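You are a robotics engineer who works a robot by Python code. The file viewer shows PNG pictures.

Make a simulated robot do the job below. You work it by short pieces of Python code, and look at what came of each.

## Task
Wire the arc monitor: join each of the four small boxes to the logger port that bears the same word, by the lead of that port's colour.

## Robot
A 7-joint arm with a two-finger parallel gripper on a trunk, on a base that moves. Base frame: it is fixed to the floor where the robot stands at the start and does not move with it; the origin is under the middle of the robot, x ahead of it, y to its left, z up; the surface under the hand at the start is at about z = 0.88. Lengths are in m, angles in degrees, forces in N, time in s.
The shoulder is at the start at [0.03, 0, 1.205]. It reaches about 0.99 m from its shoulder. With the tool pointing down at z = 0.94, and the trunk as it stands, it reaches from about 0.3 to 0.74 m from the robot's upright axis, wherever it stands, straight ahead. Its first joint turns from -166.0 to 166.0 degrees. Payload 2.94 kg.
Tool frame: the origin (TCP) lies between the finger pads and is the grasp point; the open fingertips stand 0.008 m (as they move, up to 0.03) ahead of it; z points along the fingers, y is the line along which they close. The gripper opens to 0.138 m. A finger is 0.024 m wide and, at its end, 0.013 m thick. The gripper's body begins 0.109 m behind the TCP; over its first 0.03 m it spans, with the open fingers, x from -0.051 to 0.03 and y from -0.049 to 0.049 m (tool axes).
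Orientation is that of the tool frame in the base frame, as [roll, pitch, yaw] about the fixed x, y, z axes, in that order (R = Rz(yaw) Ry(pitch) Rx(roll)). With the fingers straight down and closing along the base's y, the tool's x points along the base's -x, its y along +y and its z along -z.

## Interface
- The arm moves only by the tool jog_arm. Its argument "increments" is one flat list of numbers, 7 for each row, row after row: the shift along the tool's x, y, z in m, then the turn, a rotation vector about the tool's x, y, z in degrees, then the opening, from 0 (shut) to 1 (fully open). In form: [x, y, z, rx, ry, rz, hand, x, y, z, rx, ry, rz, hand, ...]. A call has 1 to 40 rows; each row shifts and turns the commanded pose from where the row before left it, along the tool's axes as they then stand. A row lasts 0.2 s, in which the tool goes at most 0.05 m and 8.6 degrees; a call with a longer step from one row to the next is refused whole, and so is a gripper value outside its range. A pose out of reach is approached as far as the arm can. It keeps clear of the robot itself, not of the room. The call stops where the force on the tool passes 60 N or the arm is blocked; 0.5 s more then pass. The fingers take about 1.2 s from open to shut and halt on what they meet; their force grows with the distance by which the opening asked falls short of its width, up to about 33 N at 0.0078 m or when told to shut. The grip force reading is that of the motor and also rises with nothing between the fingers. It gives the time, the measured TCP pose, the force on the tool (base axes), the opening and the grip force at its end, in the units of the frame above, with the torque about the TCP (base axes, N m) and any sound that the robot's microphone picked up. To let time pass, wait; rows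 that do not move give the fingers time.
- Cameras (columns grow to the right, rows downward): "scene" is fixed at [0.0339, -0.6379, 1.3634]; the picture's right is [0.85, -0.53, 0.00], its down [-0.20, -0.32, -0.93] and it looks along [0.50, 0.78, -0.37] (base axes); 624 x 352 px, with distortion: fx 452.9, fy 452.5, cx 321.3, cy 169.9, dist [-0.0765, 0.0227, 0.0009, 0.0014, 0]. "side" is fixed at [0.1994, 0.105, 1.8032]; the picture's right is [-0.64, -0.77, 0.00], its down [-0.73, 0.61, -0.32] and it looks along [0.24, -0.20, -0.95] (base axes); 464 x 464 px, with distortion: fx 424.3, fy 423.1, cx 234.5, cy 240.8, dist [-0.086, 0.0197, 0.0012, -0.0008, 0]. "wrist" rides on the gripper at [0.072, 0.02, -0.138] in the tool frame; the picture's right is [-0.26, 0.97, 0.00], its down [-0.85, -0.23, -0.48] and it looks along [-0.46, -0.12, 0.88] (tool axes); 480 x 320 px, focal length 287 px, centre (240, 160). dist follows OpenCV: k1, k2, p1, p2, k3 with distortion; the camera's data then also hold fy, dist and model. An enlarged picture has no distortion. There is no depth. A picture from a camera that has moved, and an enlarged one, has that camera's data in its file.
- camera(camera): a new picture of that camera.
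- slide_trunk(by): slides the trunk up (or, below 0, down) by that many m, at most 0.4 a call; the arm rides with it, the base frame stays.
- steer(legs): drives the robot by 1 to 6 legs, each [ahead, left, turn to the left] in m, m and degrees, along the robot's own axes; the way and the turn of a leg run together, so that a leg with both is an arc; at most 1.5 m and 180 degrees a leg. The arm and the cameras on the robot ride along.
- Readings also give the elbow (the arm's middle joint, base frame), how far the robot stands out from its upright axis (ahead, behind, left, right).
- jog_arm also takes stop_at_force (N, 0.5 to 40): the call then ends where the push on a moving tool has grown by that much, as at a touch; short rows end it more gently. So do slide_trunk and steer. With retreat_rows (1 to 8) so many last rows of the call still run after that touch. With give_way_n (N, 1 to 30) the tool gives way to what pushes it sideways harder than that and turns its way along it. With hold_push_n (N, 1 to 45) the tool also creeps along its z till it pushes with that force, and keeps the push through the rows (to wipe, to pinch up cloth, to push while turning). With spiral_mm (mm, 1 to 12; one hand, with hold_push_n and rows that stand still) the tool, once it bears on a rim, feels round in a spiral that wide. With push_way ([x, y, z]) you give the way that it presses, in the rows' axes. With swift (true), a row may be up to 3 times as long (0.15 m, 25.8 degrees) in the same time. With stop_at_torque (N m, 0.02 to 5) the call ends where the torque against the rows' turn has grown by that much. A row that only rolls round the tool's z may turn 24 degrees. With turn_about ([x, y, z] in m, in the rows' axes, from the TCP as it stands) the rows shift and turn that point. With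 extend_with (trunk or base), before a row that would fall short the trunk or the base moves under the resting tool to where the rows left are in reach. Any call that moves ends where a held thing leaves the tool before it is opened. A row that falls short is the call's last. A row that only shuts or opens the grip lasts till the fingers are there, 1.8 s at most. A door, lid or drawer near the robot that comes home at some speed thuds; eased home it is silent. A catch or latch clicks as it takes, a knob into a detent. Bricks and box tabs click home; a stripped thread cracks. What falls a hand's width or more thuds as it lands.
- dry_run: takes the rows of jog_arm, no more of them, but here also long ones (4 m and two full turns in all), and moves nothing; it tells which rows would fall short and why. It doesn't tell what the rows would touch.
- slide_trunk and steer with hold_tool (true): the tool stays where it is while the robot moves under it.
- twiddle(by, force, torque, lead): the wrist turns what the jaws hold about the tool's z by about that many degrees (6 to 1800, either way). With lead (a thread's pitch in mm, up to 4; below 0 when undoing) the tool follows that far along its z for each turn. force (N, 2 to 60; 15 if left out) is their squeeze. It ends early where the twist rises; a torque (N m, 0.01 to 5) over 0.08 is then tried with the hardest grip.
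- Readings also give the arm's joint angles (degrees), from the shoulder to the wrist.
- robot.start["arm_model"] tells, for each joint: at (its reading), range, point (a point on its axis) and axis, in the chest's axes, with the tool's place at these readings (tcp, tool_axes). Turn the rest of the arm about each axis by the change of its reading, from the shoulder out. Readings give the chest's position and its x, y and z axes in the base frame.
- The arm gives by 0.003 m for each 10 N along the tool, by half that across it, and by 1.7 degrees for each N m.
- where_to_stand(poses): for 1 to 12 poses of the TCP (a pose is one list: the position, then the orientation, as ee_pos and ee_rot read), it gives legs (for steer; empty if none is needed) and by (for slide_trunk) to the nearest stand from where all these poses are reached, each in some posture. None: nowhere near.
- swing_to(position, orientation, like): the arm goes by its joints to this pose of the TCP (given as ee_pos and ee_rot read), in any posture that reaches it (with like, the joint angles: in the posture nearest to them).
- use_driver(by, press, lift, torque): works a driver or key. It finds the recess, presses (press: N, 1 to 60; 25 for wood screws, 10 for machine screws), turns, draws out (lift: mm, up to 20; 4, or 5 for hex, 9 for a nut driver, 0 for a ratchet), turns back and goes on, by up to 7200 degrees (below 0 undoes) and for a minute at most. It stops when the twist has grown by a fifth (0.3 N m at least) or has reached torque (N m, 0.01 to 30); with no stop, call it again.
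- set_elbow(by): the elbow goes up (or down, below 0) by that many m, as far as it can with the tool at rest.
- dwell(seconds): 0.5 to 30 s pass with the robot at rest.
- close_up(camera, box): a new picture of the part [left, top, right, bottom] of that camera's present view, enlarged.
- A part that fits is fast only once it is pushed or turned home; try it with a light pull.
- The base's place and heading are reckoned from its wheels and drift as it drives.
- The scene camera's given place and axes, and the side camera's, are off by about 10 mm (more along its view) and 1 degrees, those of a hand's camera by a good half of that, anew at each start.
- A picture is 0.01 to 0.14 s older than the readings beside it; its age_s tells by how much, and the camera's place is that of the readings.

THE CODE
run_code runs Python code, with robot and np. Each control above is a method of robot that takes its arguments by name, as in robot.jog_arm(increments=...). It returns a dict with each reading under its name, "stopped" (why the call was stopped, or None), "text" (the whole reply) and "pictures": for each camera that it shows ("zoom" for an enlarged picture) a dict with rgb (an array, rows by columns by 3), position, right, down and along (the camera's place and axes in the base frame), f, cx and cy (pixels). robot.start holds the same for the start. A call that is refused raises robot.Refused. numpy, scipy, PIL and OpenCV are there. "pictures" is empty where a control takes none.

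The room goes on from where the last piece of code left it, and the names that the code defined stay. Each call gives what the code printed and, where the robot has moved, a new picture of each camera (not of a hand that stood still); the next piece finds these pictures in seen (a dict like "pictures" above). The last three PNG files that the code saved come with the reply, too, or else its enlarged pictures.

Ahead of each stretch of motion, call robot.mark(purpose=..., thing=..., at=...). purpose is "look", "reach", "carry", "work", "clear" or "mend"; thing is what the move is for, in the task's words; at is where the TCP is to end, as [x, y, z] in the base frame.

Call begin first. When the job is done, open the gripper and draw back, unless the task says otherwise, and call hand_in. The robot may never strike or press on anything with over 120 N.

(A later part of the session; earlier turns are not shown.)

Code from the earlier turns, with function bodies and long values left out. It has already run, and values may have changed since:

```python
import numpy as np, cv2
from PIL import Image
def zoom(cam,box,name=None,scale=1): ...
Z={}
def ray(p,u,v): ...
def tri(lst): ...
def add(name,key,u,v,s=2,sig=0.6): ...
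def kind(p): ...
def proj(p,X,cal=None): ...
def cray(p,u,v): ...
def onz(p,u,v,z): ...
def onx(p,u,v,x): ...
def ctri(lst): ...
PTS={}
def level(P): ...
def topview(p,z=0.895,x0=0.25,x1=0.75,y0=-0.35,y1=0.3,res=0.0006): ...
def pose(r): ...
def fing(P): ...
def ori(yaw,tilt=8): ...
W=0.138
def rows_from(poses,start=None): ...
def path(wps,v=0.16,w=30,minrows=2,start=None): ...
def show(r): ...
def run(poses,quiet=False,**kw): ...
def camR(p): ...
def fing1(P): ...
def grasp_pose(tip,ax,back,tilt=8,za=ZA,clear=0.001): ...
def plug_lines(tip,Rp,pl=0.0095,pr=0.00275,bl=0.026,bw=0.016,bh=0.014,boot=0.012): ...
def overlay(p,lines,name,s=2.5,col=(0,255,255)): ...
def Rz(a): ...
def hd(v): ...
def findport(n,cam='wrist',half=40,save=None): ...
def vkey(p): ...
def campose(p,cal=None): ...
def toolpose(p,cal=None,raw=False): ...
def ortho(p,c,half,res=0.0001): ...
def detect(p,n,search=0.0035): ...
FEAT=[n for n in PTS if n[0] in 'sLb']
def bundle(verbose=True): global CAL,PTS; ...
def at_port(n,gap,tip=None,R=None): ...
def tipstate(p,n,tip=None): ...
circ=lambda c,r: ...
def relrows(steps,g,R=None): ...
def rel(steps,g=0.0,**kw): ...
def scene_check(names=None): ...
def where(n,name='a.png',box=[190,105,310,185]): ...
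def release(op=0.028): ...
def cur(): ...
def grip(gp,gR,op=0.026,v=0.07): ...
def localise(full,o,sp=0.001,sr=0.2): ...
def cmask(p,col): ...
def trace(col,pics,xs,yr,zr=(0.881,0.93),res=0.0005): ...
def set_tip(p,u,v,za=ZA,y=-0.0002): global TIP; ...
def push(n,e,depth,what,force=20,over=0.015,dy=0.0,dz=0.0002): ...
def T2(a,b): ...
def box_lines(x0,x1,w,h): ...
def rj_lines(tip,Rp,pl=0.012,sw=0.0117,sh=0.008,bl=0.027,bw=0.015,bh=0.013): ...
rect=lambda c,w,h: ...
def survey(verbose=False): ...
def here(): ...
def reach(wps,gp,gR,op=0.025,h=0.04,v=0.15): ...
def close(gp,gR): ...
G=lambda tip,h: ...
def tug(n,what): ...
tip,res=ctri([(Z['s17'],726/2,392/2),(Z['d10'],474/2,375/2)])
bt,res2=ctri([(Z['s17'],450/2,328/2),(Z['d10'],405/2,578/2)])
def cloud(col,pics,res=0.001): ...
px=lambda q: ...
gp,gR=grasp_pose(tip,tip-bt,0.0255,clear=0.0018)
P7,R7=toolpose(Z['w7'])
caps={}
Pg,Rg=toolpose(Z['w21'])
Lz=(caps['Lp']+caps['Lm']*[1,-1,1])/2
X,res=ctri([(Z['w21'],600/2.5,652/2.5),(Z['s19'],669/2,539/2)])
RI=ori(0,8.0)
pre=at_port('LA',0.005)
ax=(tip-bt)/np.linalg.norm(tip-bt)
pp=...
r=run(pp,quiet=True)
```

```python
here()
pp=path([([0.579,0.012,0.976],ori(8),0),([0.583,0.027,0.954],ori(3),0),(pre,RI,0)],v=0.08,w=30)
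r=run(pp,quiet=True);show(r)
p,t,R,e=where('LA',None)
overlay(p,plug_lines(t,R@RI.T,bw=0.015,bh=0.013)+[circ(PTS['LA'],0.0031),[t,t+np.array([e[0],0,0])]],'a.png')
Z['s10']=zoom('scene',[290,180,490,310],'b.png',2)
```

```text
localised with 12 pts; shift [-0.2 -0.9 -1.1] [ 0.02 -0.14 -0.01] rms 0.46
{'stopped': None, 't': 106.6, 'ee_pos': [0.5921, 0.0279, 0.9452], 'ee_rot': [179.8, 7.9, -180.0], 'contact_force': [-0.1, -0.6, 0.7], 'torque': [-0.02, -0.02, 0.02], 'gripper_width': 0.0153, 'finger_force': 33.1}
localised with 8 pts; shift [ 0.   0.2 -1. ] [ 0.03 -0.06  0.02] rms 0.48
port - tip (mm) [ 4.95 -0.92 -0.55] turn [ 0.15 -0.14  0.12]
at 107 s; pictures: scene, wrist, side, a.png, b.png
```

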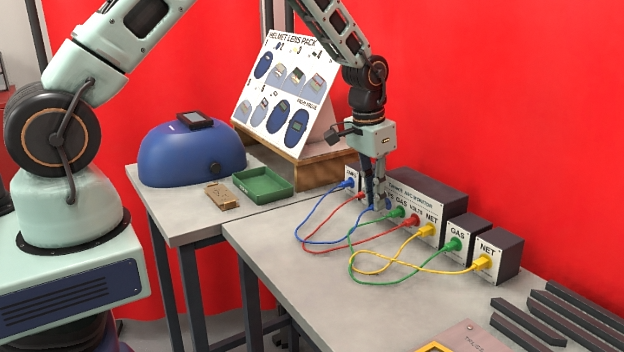

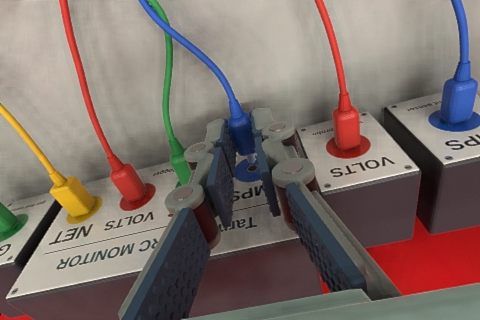

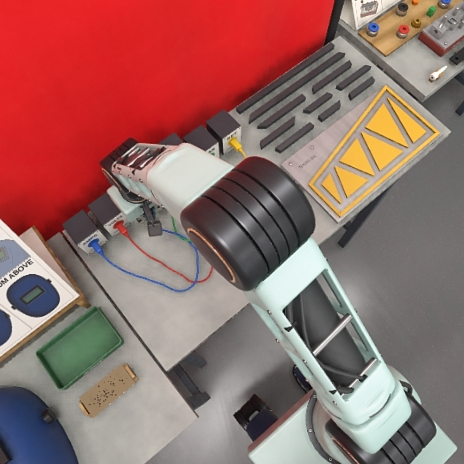

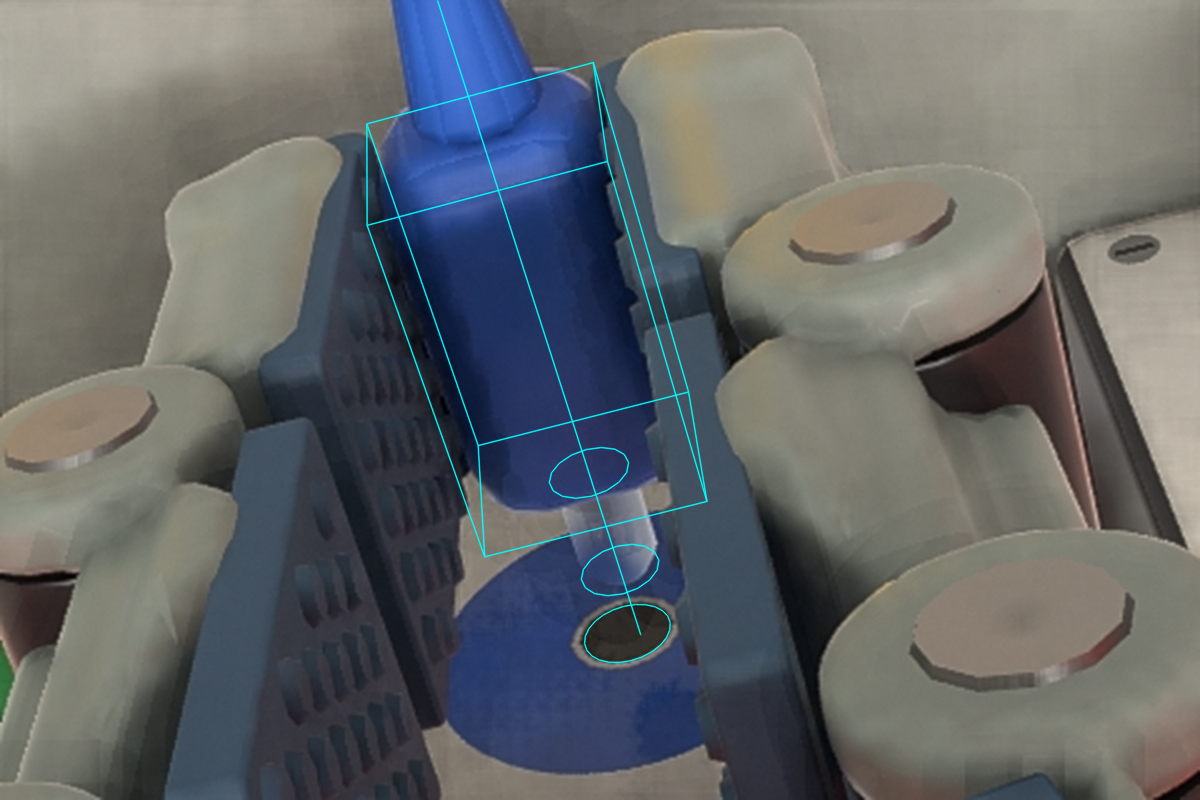

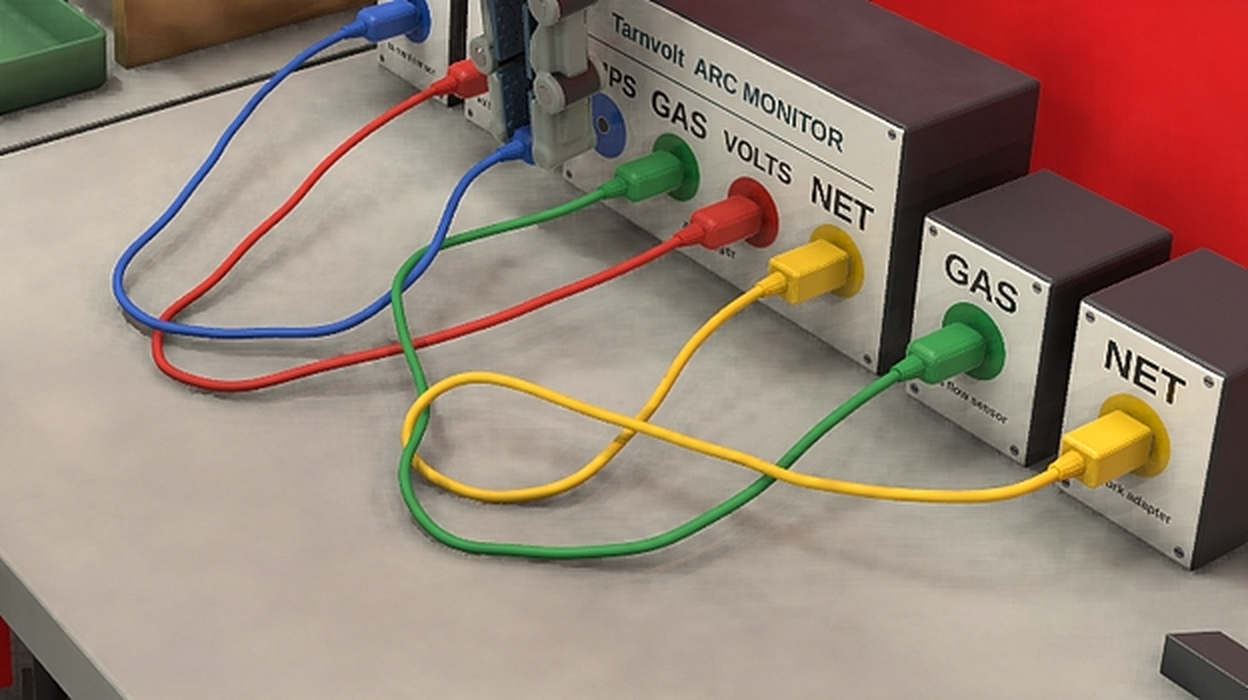

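```python
p,t,R,e=push('LA',e,0.010,'the blue plug into the logger AMPS port',dy=0.0002,dz=0.0001)
```

```text
t: 110.0
ee_pos: [0.6068, 0.0264, 0.9454]
ee_rot: [179.9, 6.9, -180.0]
contact_force: [-3.6, -1.4, 2.5]
torque: [-0.03, 0.04, 0.05]
gripper_width: 0.0153
finger_force: 33.0
heard: snap
stopped in row 14: the force on the tool changed by as much as was asked; the commanded pose now lies on the row's line, as far along as the tool got
localised with 6 pts; shift [-0.8 -0.  -0.4] [-0.1  -0.02  0.08] rms 0.3
port - tip (mm) [-10.09   0.27   0.04] turn [0.09 0.93 0.16]
at 110 s; pictures: scene, wrist, side, a.png
```

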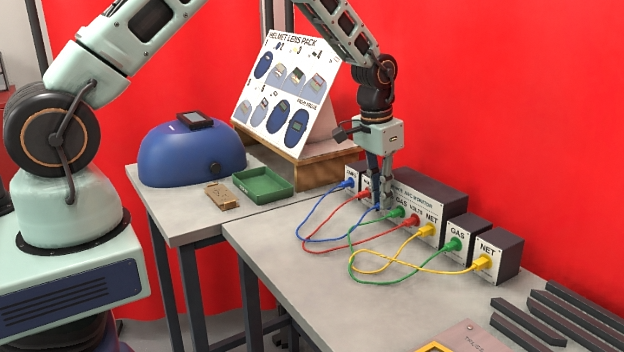

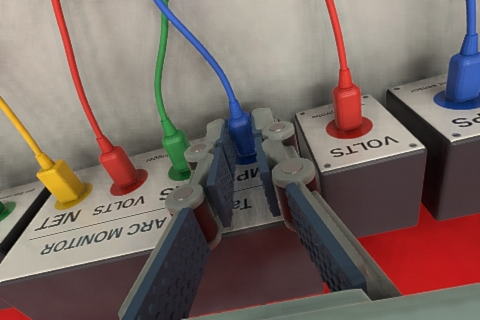

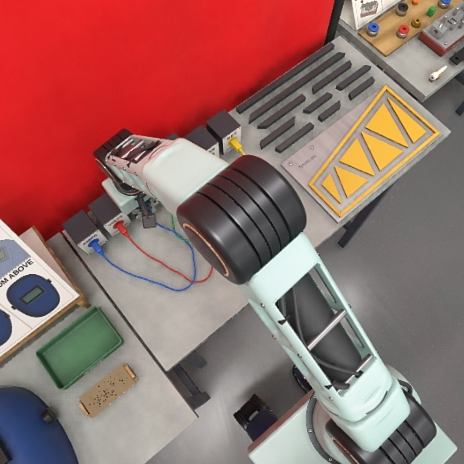

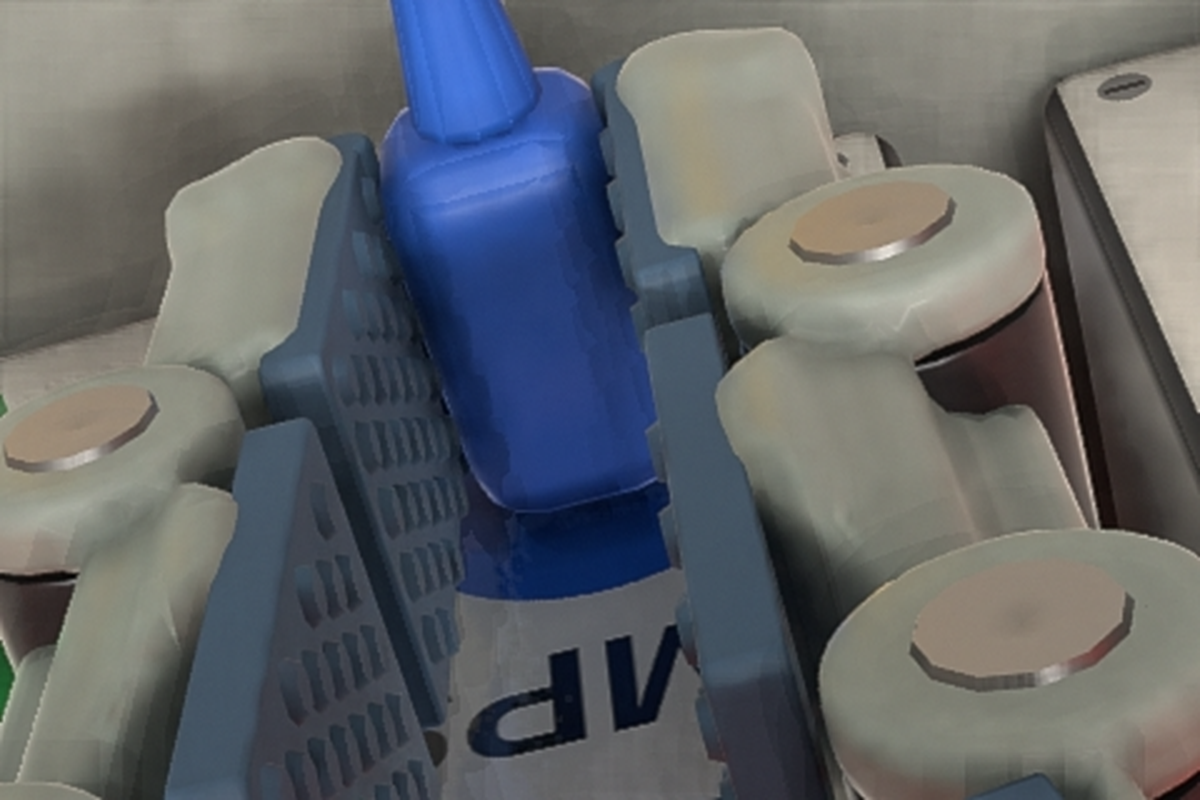

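```python
p,t,R,e=tug('LA','the blue plug in the logger')
if e[0]<-0.0095:
    release(0.026)
    P,R=here()
    end=np.array([0.50,-0.03,1.14])
    robot.mark(purpose='clear',thing='draw back from the wired arc monitor',at=end.tolist())
    pp=path([(P+[-0.008,0,0.035],RI,0.026/W),([0.57,0.015,1.04],ori(0,6),0.35),(end,ori(0,4),1.0)],v=0.15)
    r=run(pp,quiet=True);show(r)
    zoom('scene',[325,160,430,235],'a.png',2)
    zoom('scene',[400,200,520,290],'b.png',2)
    zoom('scene',[270,160,530,310],'c.png',2)
```

```text
t: 111.0
ee_pos: [0.6065, 0.0264, 0.945]
ee_rot: [179.8, 7.7, 180.0]
contact_force: [1.8, -1.4, -1.2]
mean force: [1.46, -1.73, -0.39]
torque: [-0.02, -0.06, -0.02]
gripper_width: 0.0153
finger_force: 33.1
localised with 6 pts; shift [-0.8 -0.6 -0.7] [-0.11  0.    0.09] rms 0.33
port - tip (mm) [-10.06   0.28  -0.06] turn [0.16 0.17 0.07]
released [-0.5, -0.8, -0.7] 0.0261 None
localised with 5 pts; shift [0.4 0.4 0.5] [ 0.02 -0.02  0.09] rms 0.22
{'stopped': None, 't': 114.1, 'ee_pos': [0.5019, -0.0295, 1.1419], 'ee_rot': [-179.7, 4.0, -180.0], 'contact_force': [-0.4, -0.7, 0.7], 'torque': [-0.03, 0.04, 0.0], 'gripper_width': 0.1379, 'finger_force': 0.1}
at 114 s; pictures: scene, wrist, side, a.png, b.png, c.png
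```

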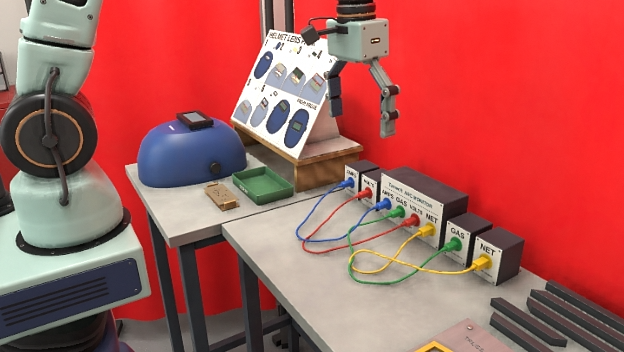

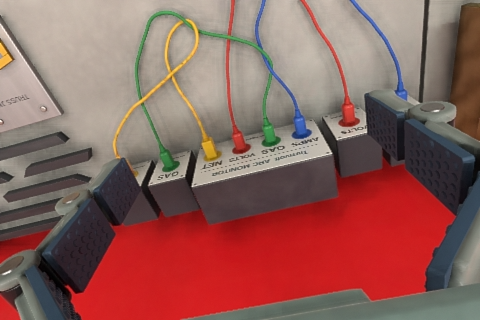

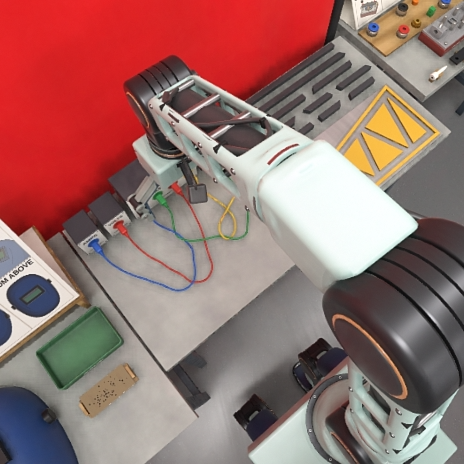

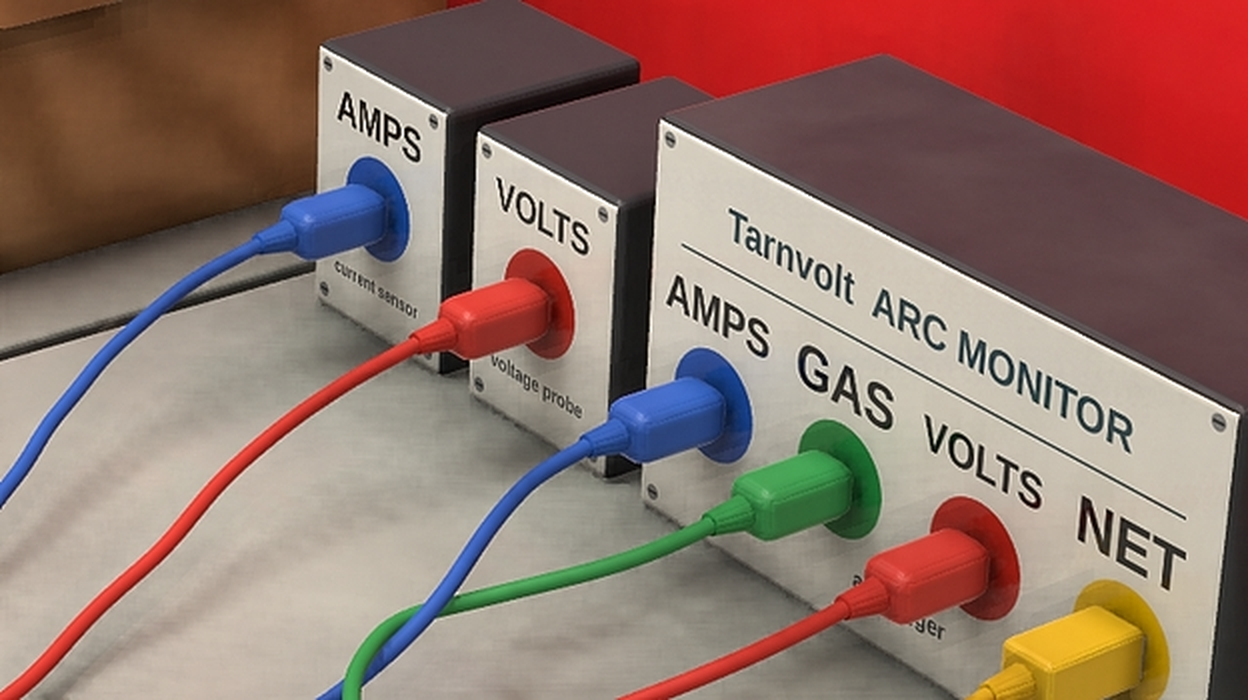

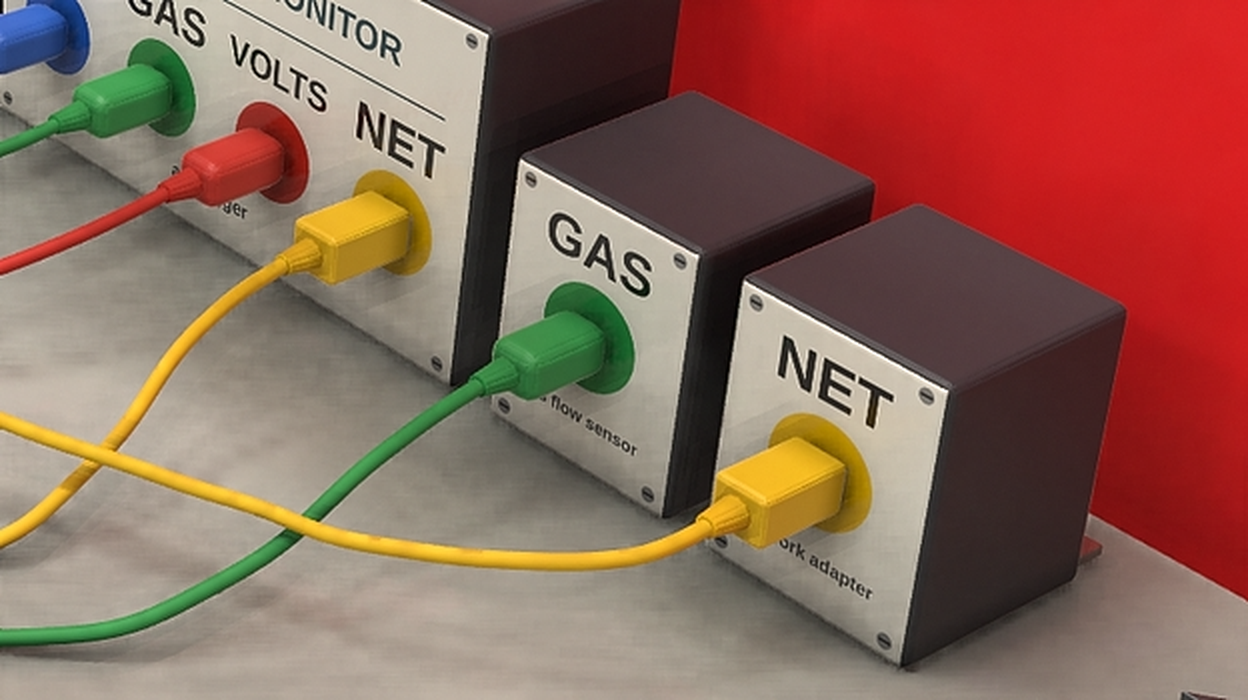

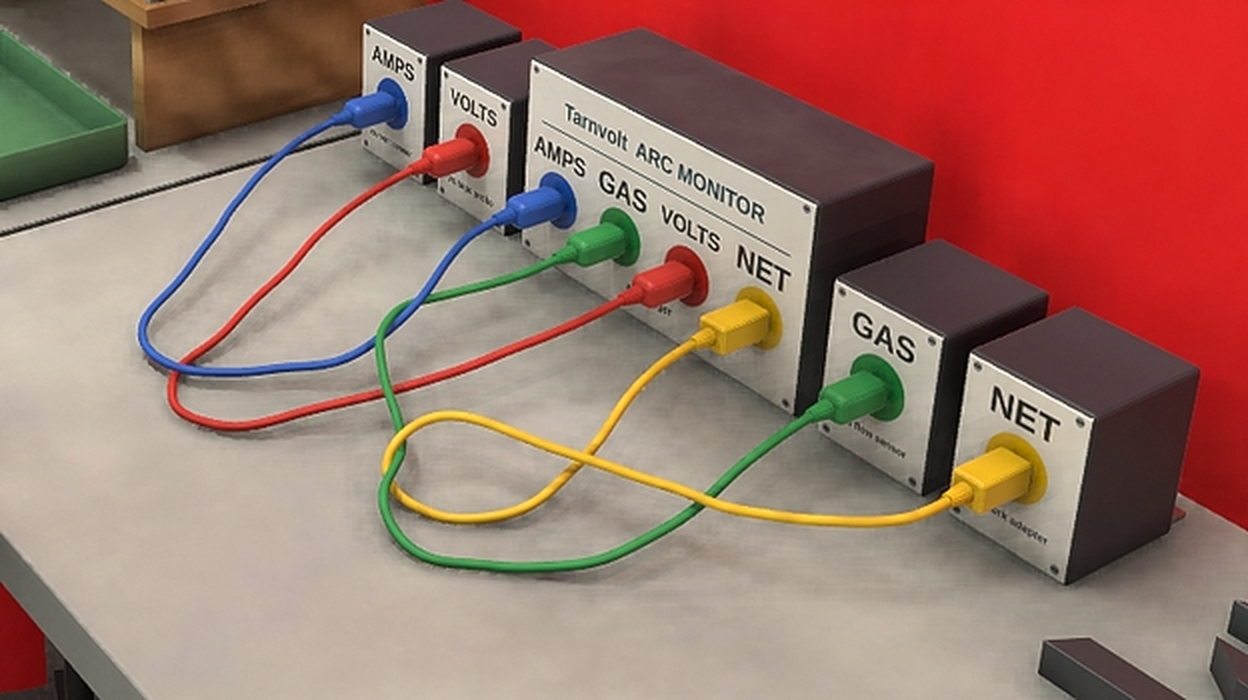

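```python
scene_check([n for n in FEAT if n[0]=='s'])
pa=zoom('scene',[325,160,430,235]);pb=zoom('scene',[400,200,520,290])
for n,p,uv in [('bA',pa,(258,242)),('bV',pa,(416,342)),('LA',pa,(585,444)),('LG',pa,(709,522)),('LV',pa,(843,606)),('LN',pb,(283,264)),('bG',pb,(477,385)),('bN',pb,(704,524))]:
    t,d=cray(p,uv[0]/2,uv[1]/2);X=t+d*(PTS[n][1]-t[1])/d[1]
    print(n,'boot end stands out %.1f mm, height off %.1f'%((PTS[n][0]-X[0])*1000,(X[2]-PTS[n][2])*1000))
zoom('wrist',[130,95,390,200],'a.png',2.5)
a=robot.start['pictures']['scene']['rgb'].astype(float);b=robot.camera(camera='scene')['pictures']['scene']['rgb'].astype(float)
Image.fromarray(np.clip(np.abs(a-b)*3,0,255).astype(np.uint8)).resize((1248,704)).save('b.png')
```

```text
sA_bl 0.95 [ 0.1 -0.2]; sA_tl 0.94 [-0.1 -0.3]; sA_tr 0.95 [-0.2 -0.4]; sG_bl 0.88 [-0.1 -0.2]; sG_br 0.94 [ 0.  -0.1]; sG_tl 0.95 [ 0.1 -0.3]; sG_tr 0.96 [-0.1 -0.2]; sL_bl 0.94 [-0.1 -0.1]; sL_br 0.93 [-0.2 -0.1]; sL_tl 0.95 [-0.1 -0.1]; sL_tr 0.95 [-0.  -0.1]; sN_bl 0.86 [-0.2 -0.2]; sN_br 0.94 [-0.  -0.1]; sN_tl 0.96 [ 0.  -0.2]; sN_tr 0.96 [-0.  -0.1]; sV_bl 0.94 [-0.3 -0. ]; sV_tl 0.95 [-0.1 -0.3]; sV_tr 0.95 [-0.  -0.3]; 
bA boot end stands out 37.4 mm, height off -0.1
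bV boot end stands out 37.6 mm, height off -0.5
LA boot end stands out 38.0 mm, height off 0.6
LG boot end stands out 38.0 mm, height off 0.3
LV boot end stands out 37.7 mm, height off -0.3
LN boot end stands out 37.4 mm, height off -0.2
bG boot end stands out 37.7 mm, height off -0.2
bN boot end stands out 38.3 mm, height off 0.7
at 114 s; pictures: a.png, b.png
```

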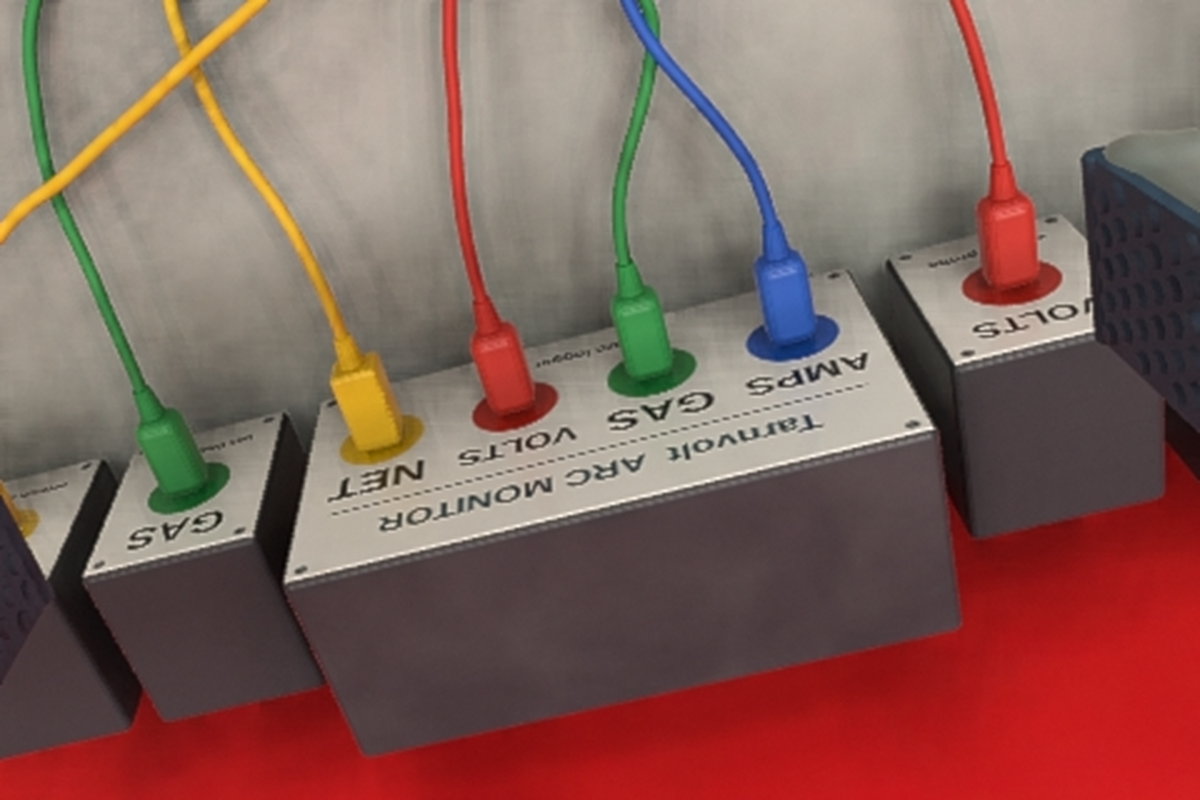

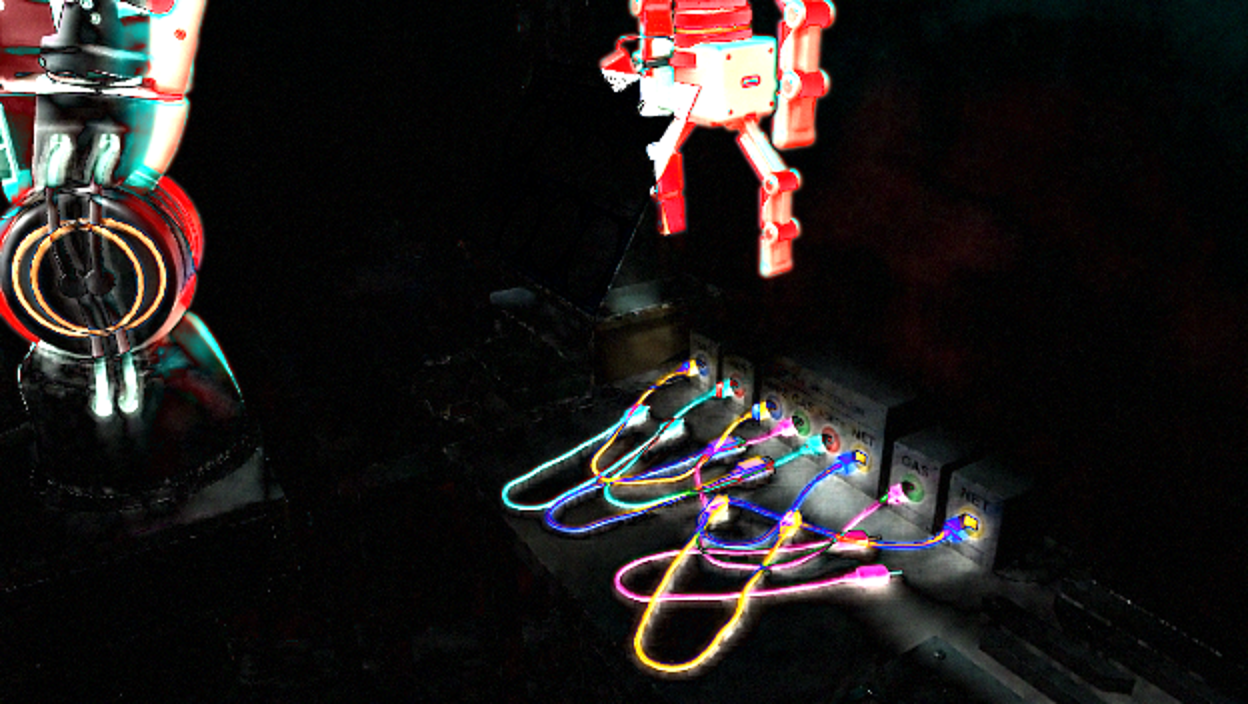

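Request:
hand_in()

```text
Handed in.
```

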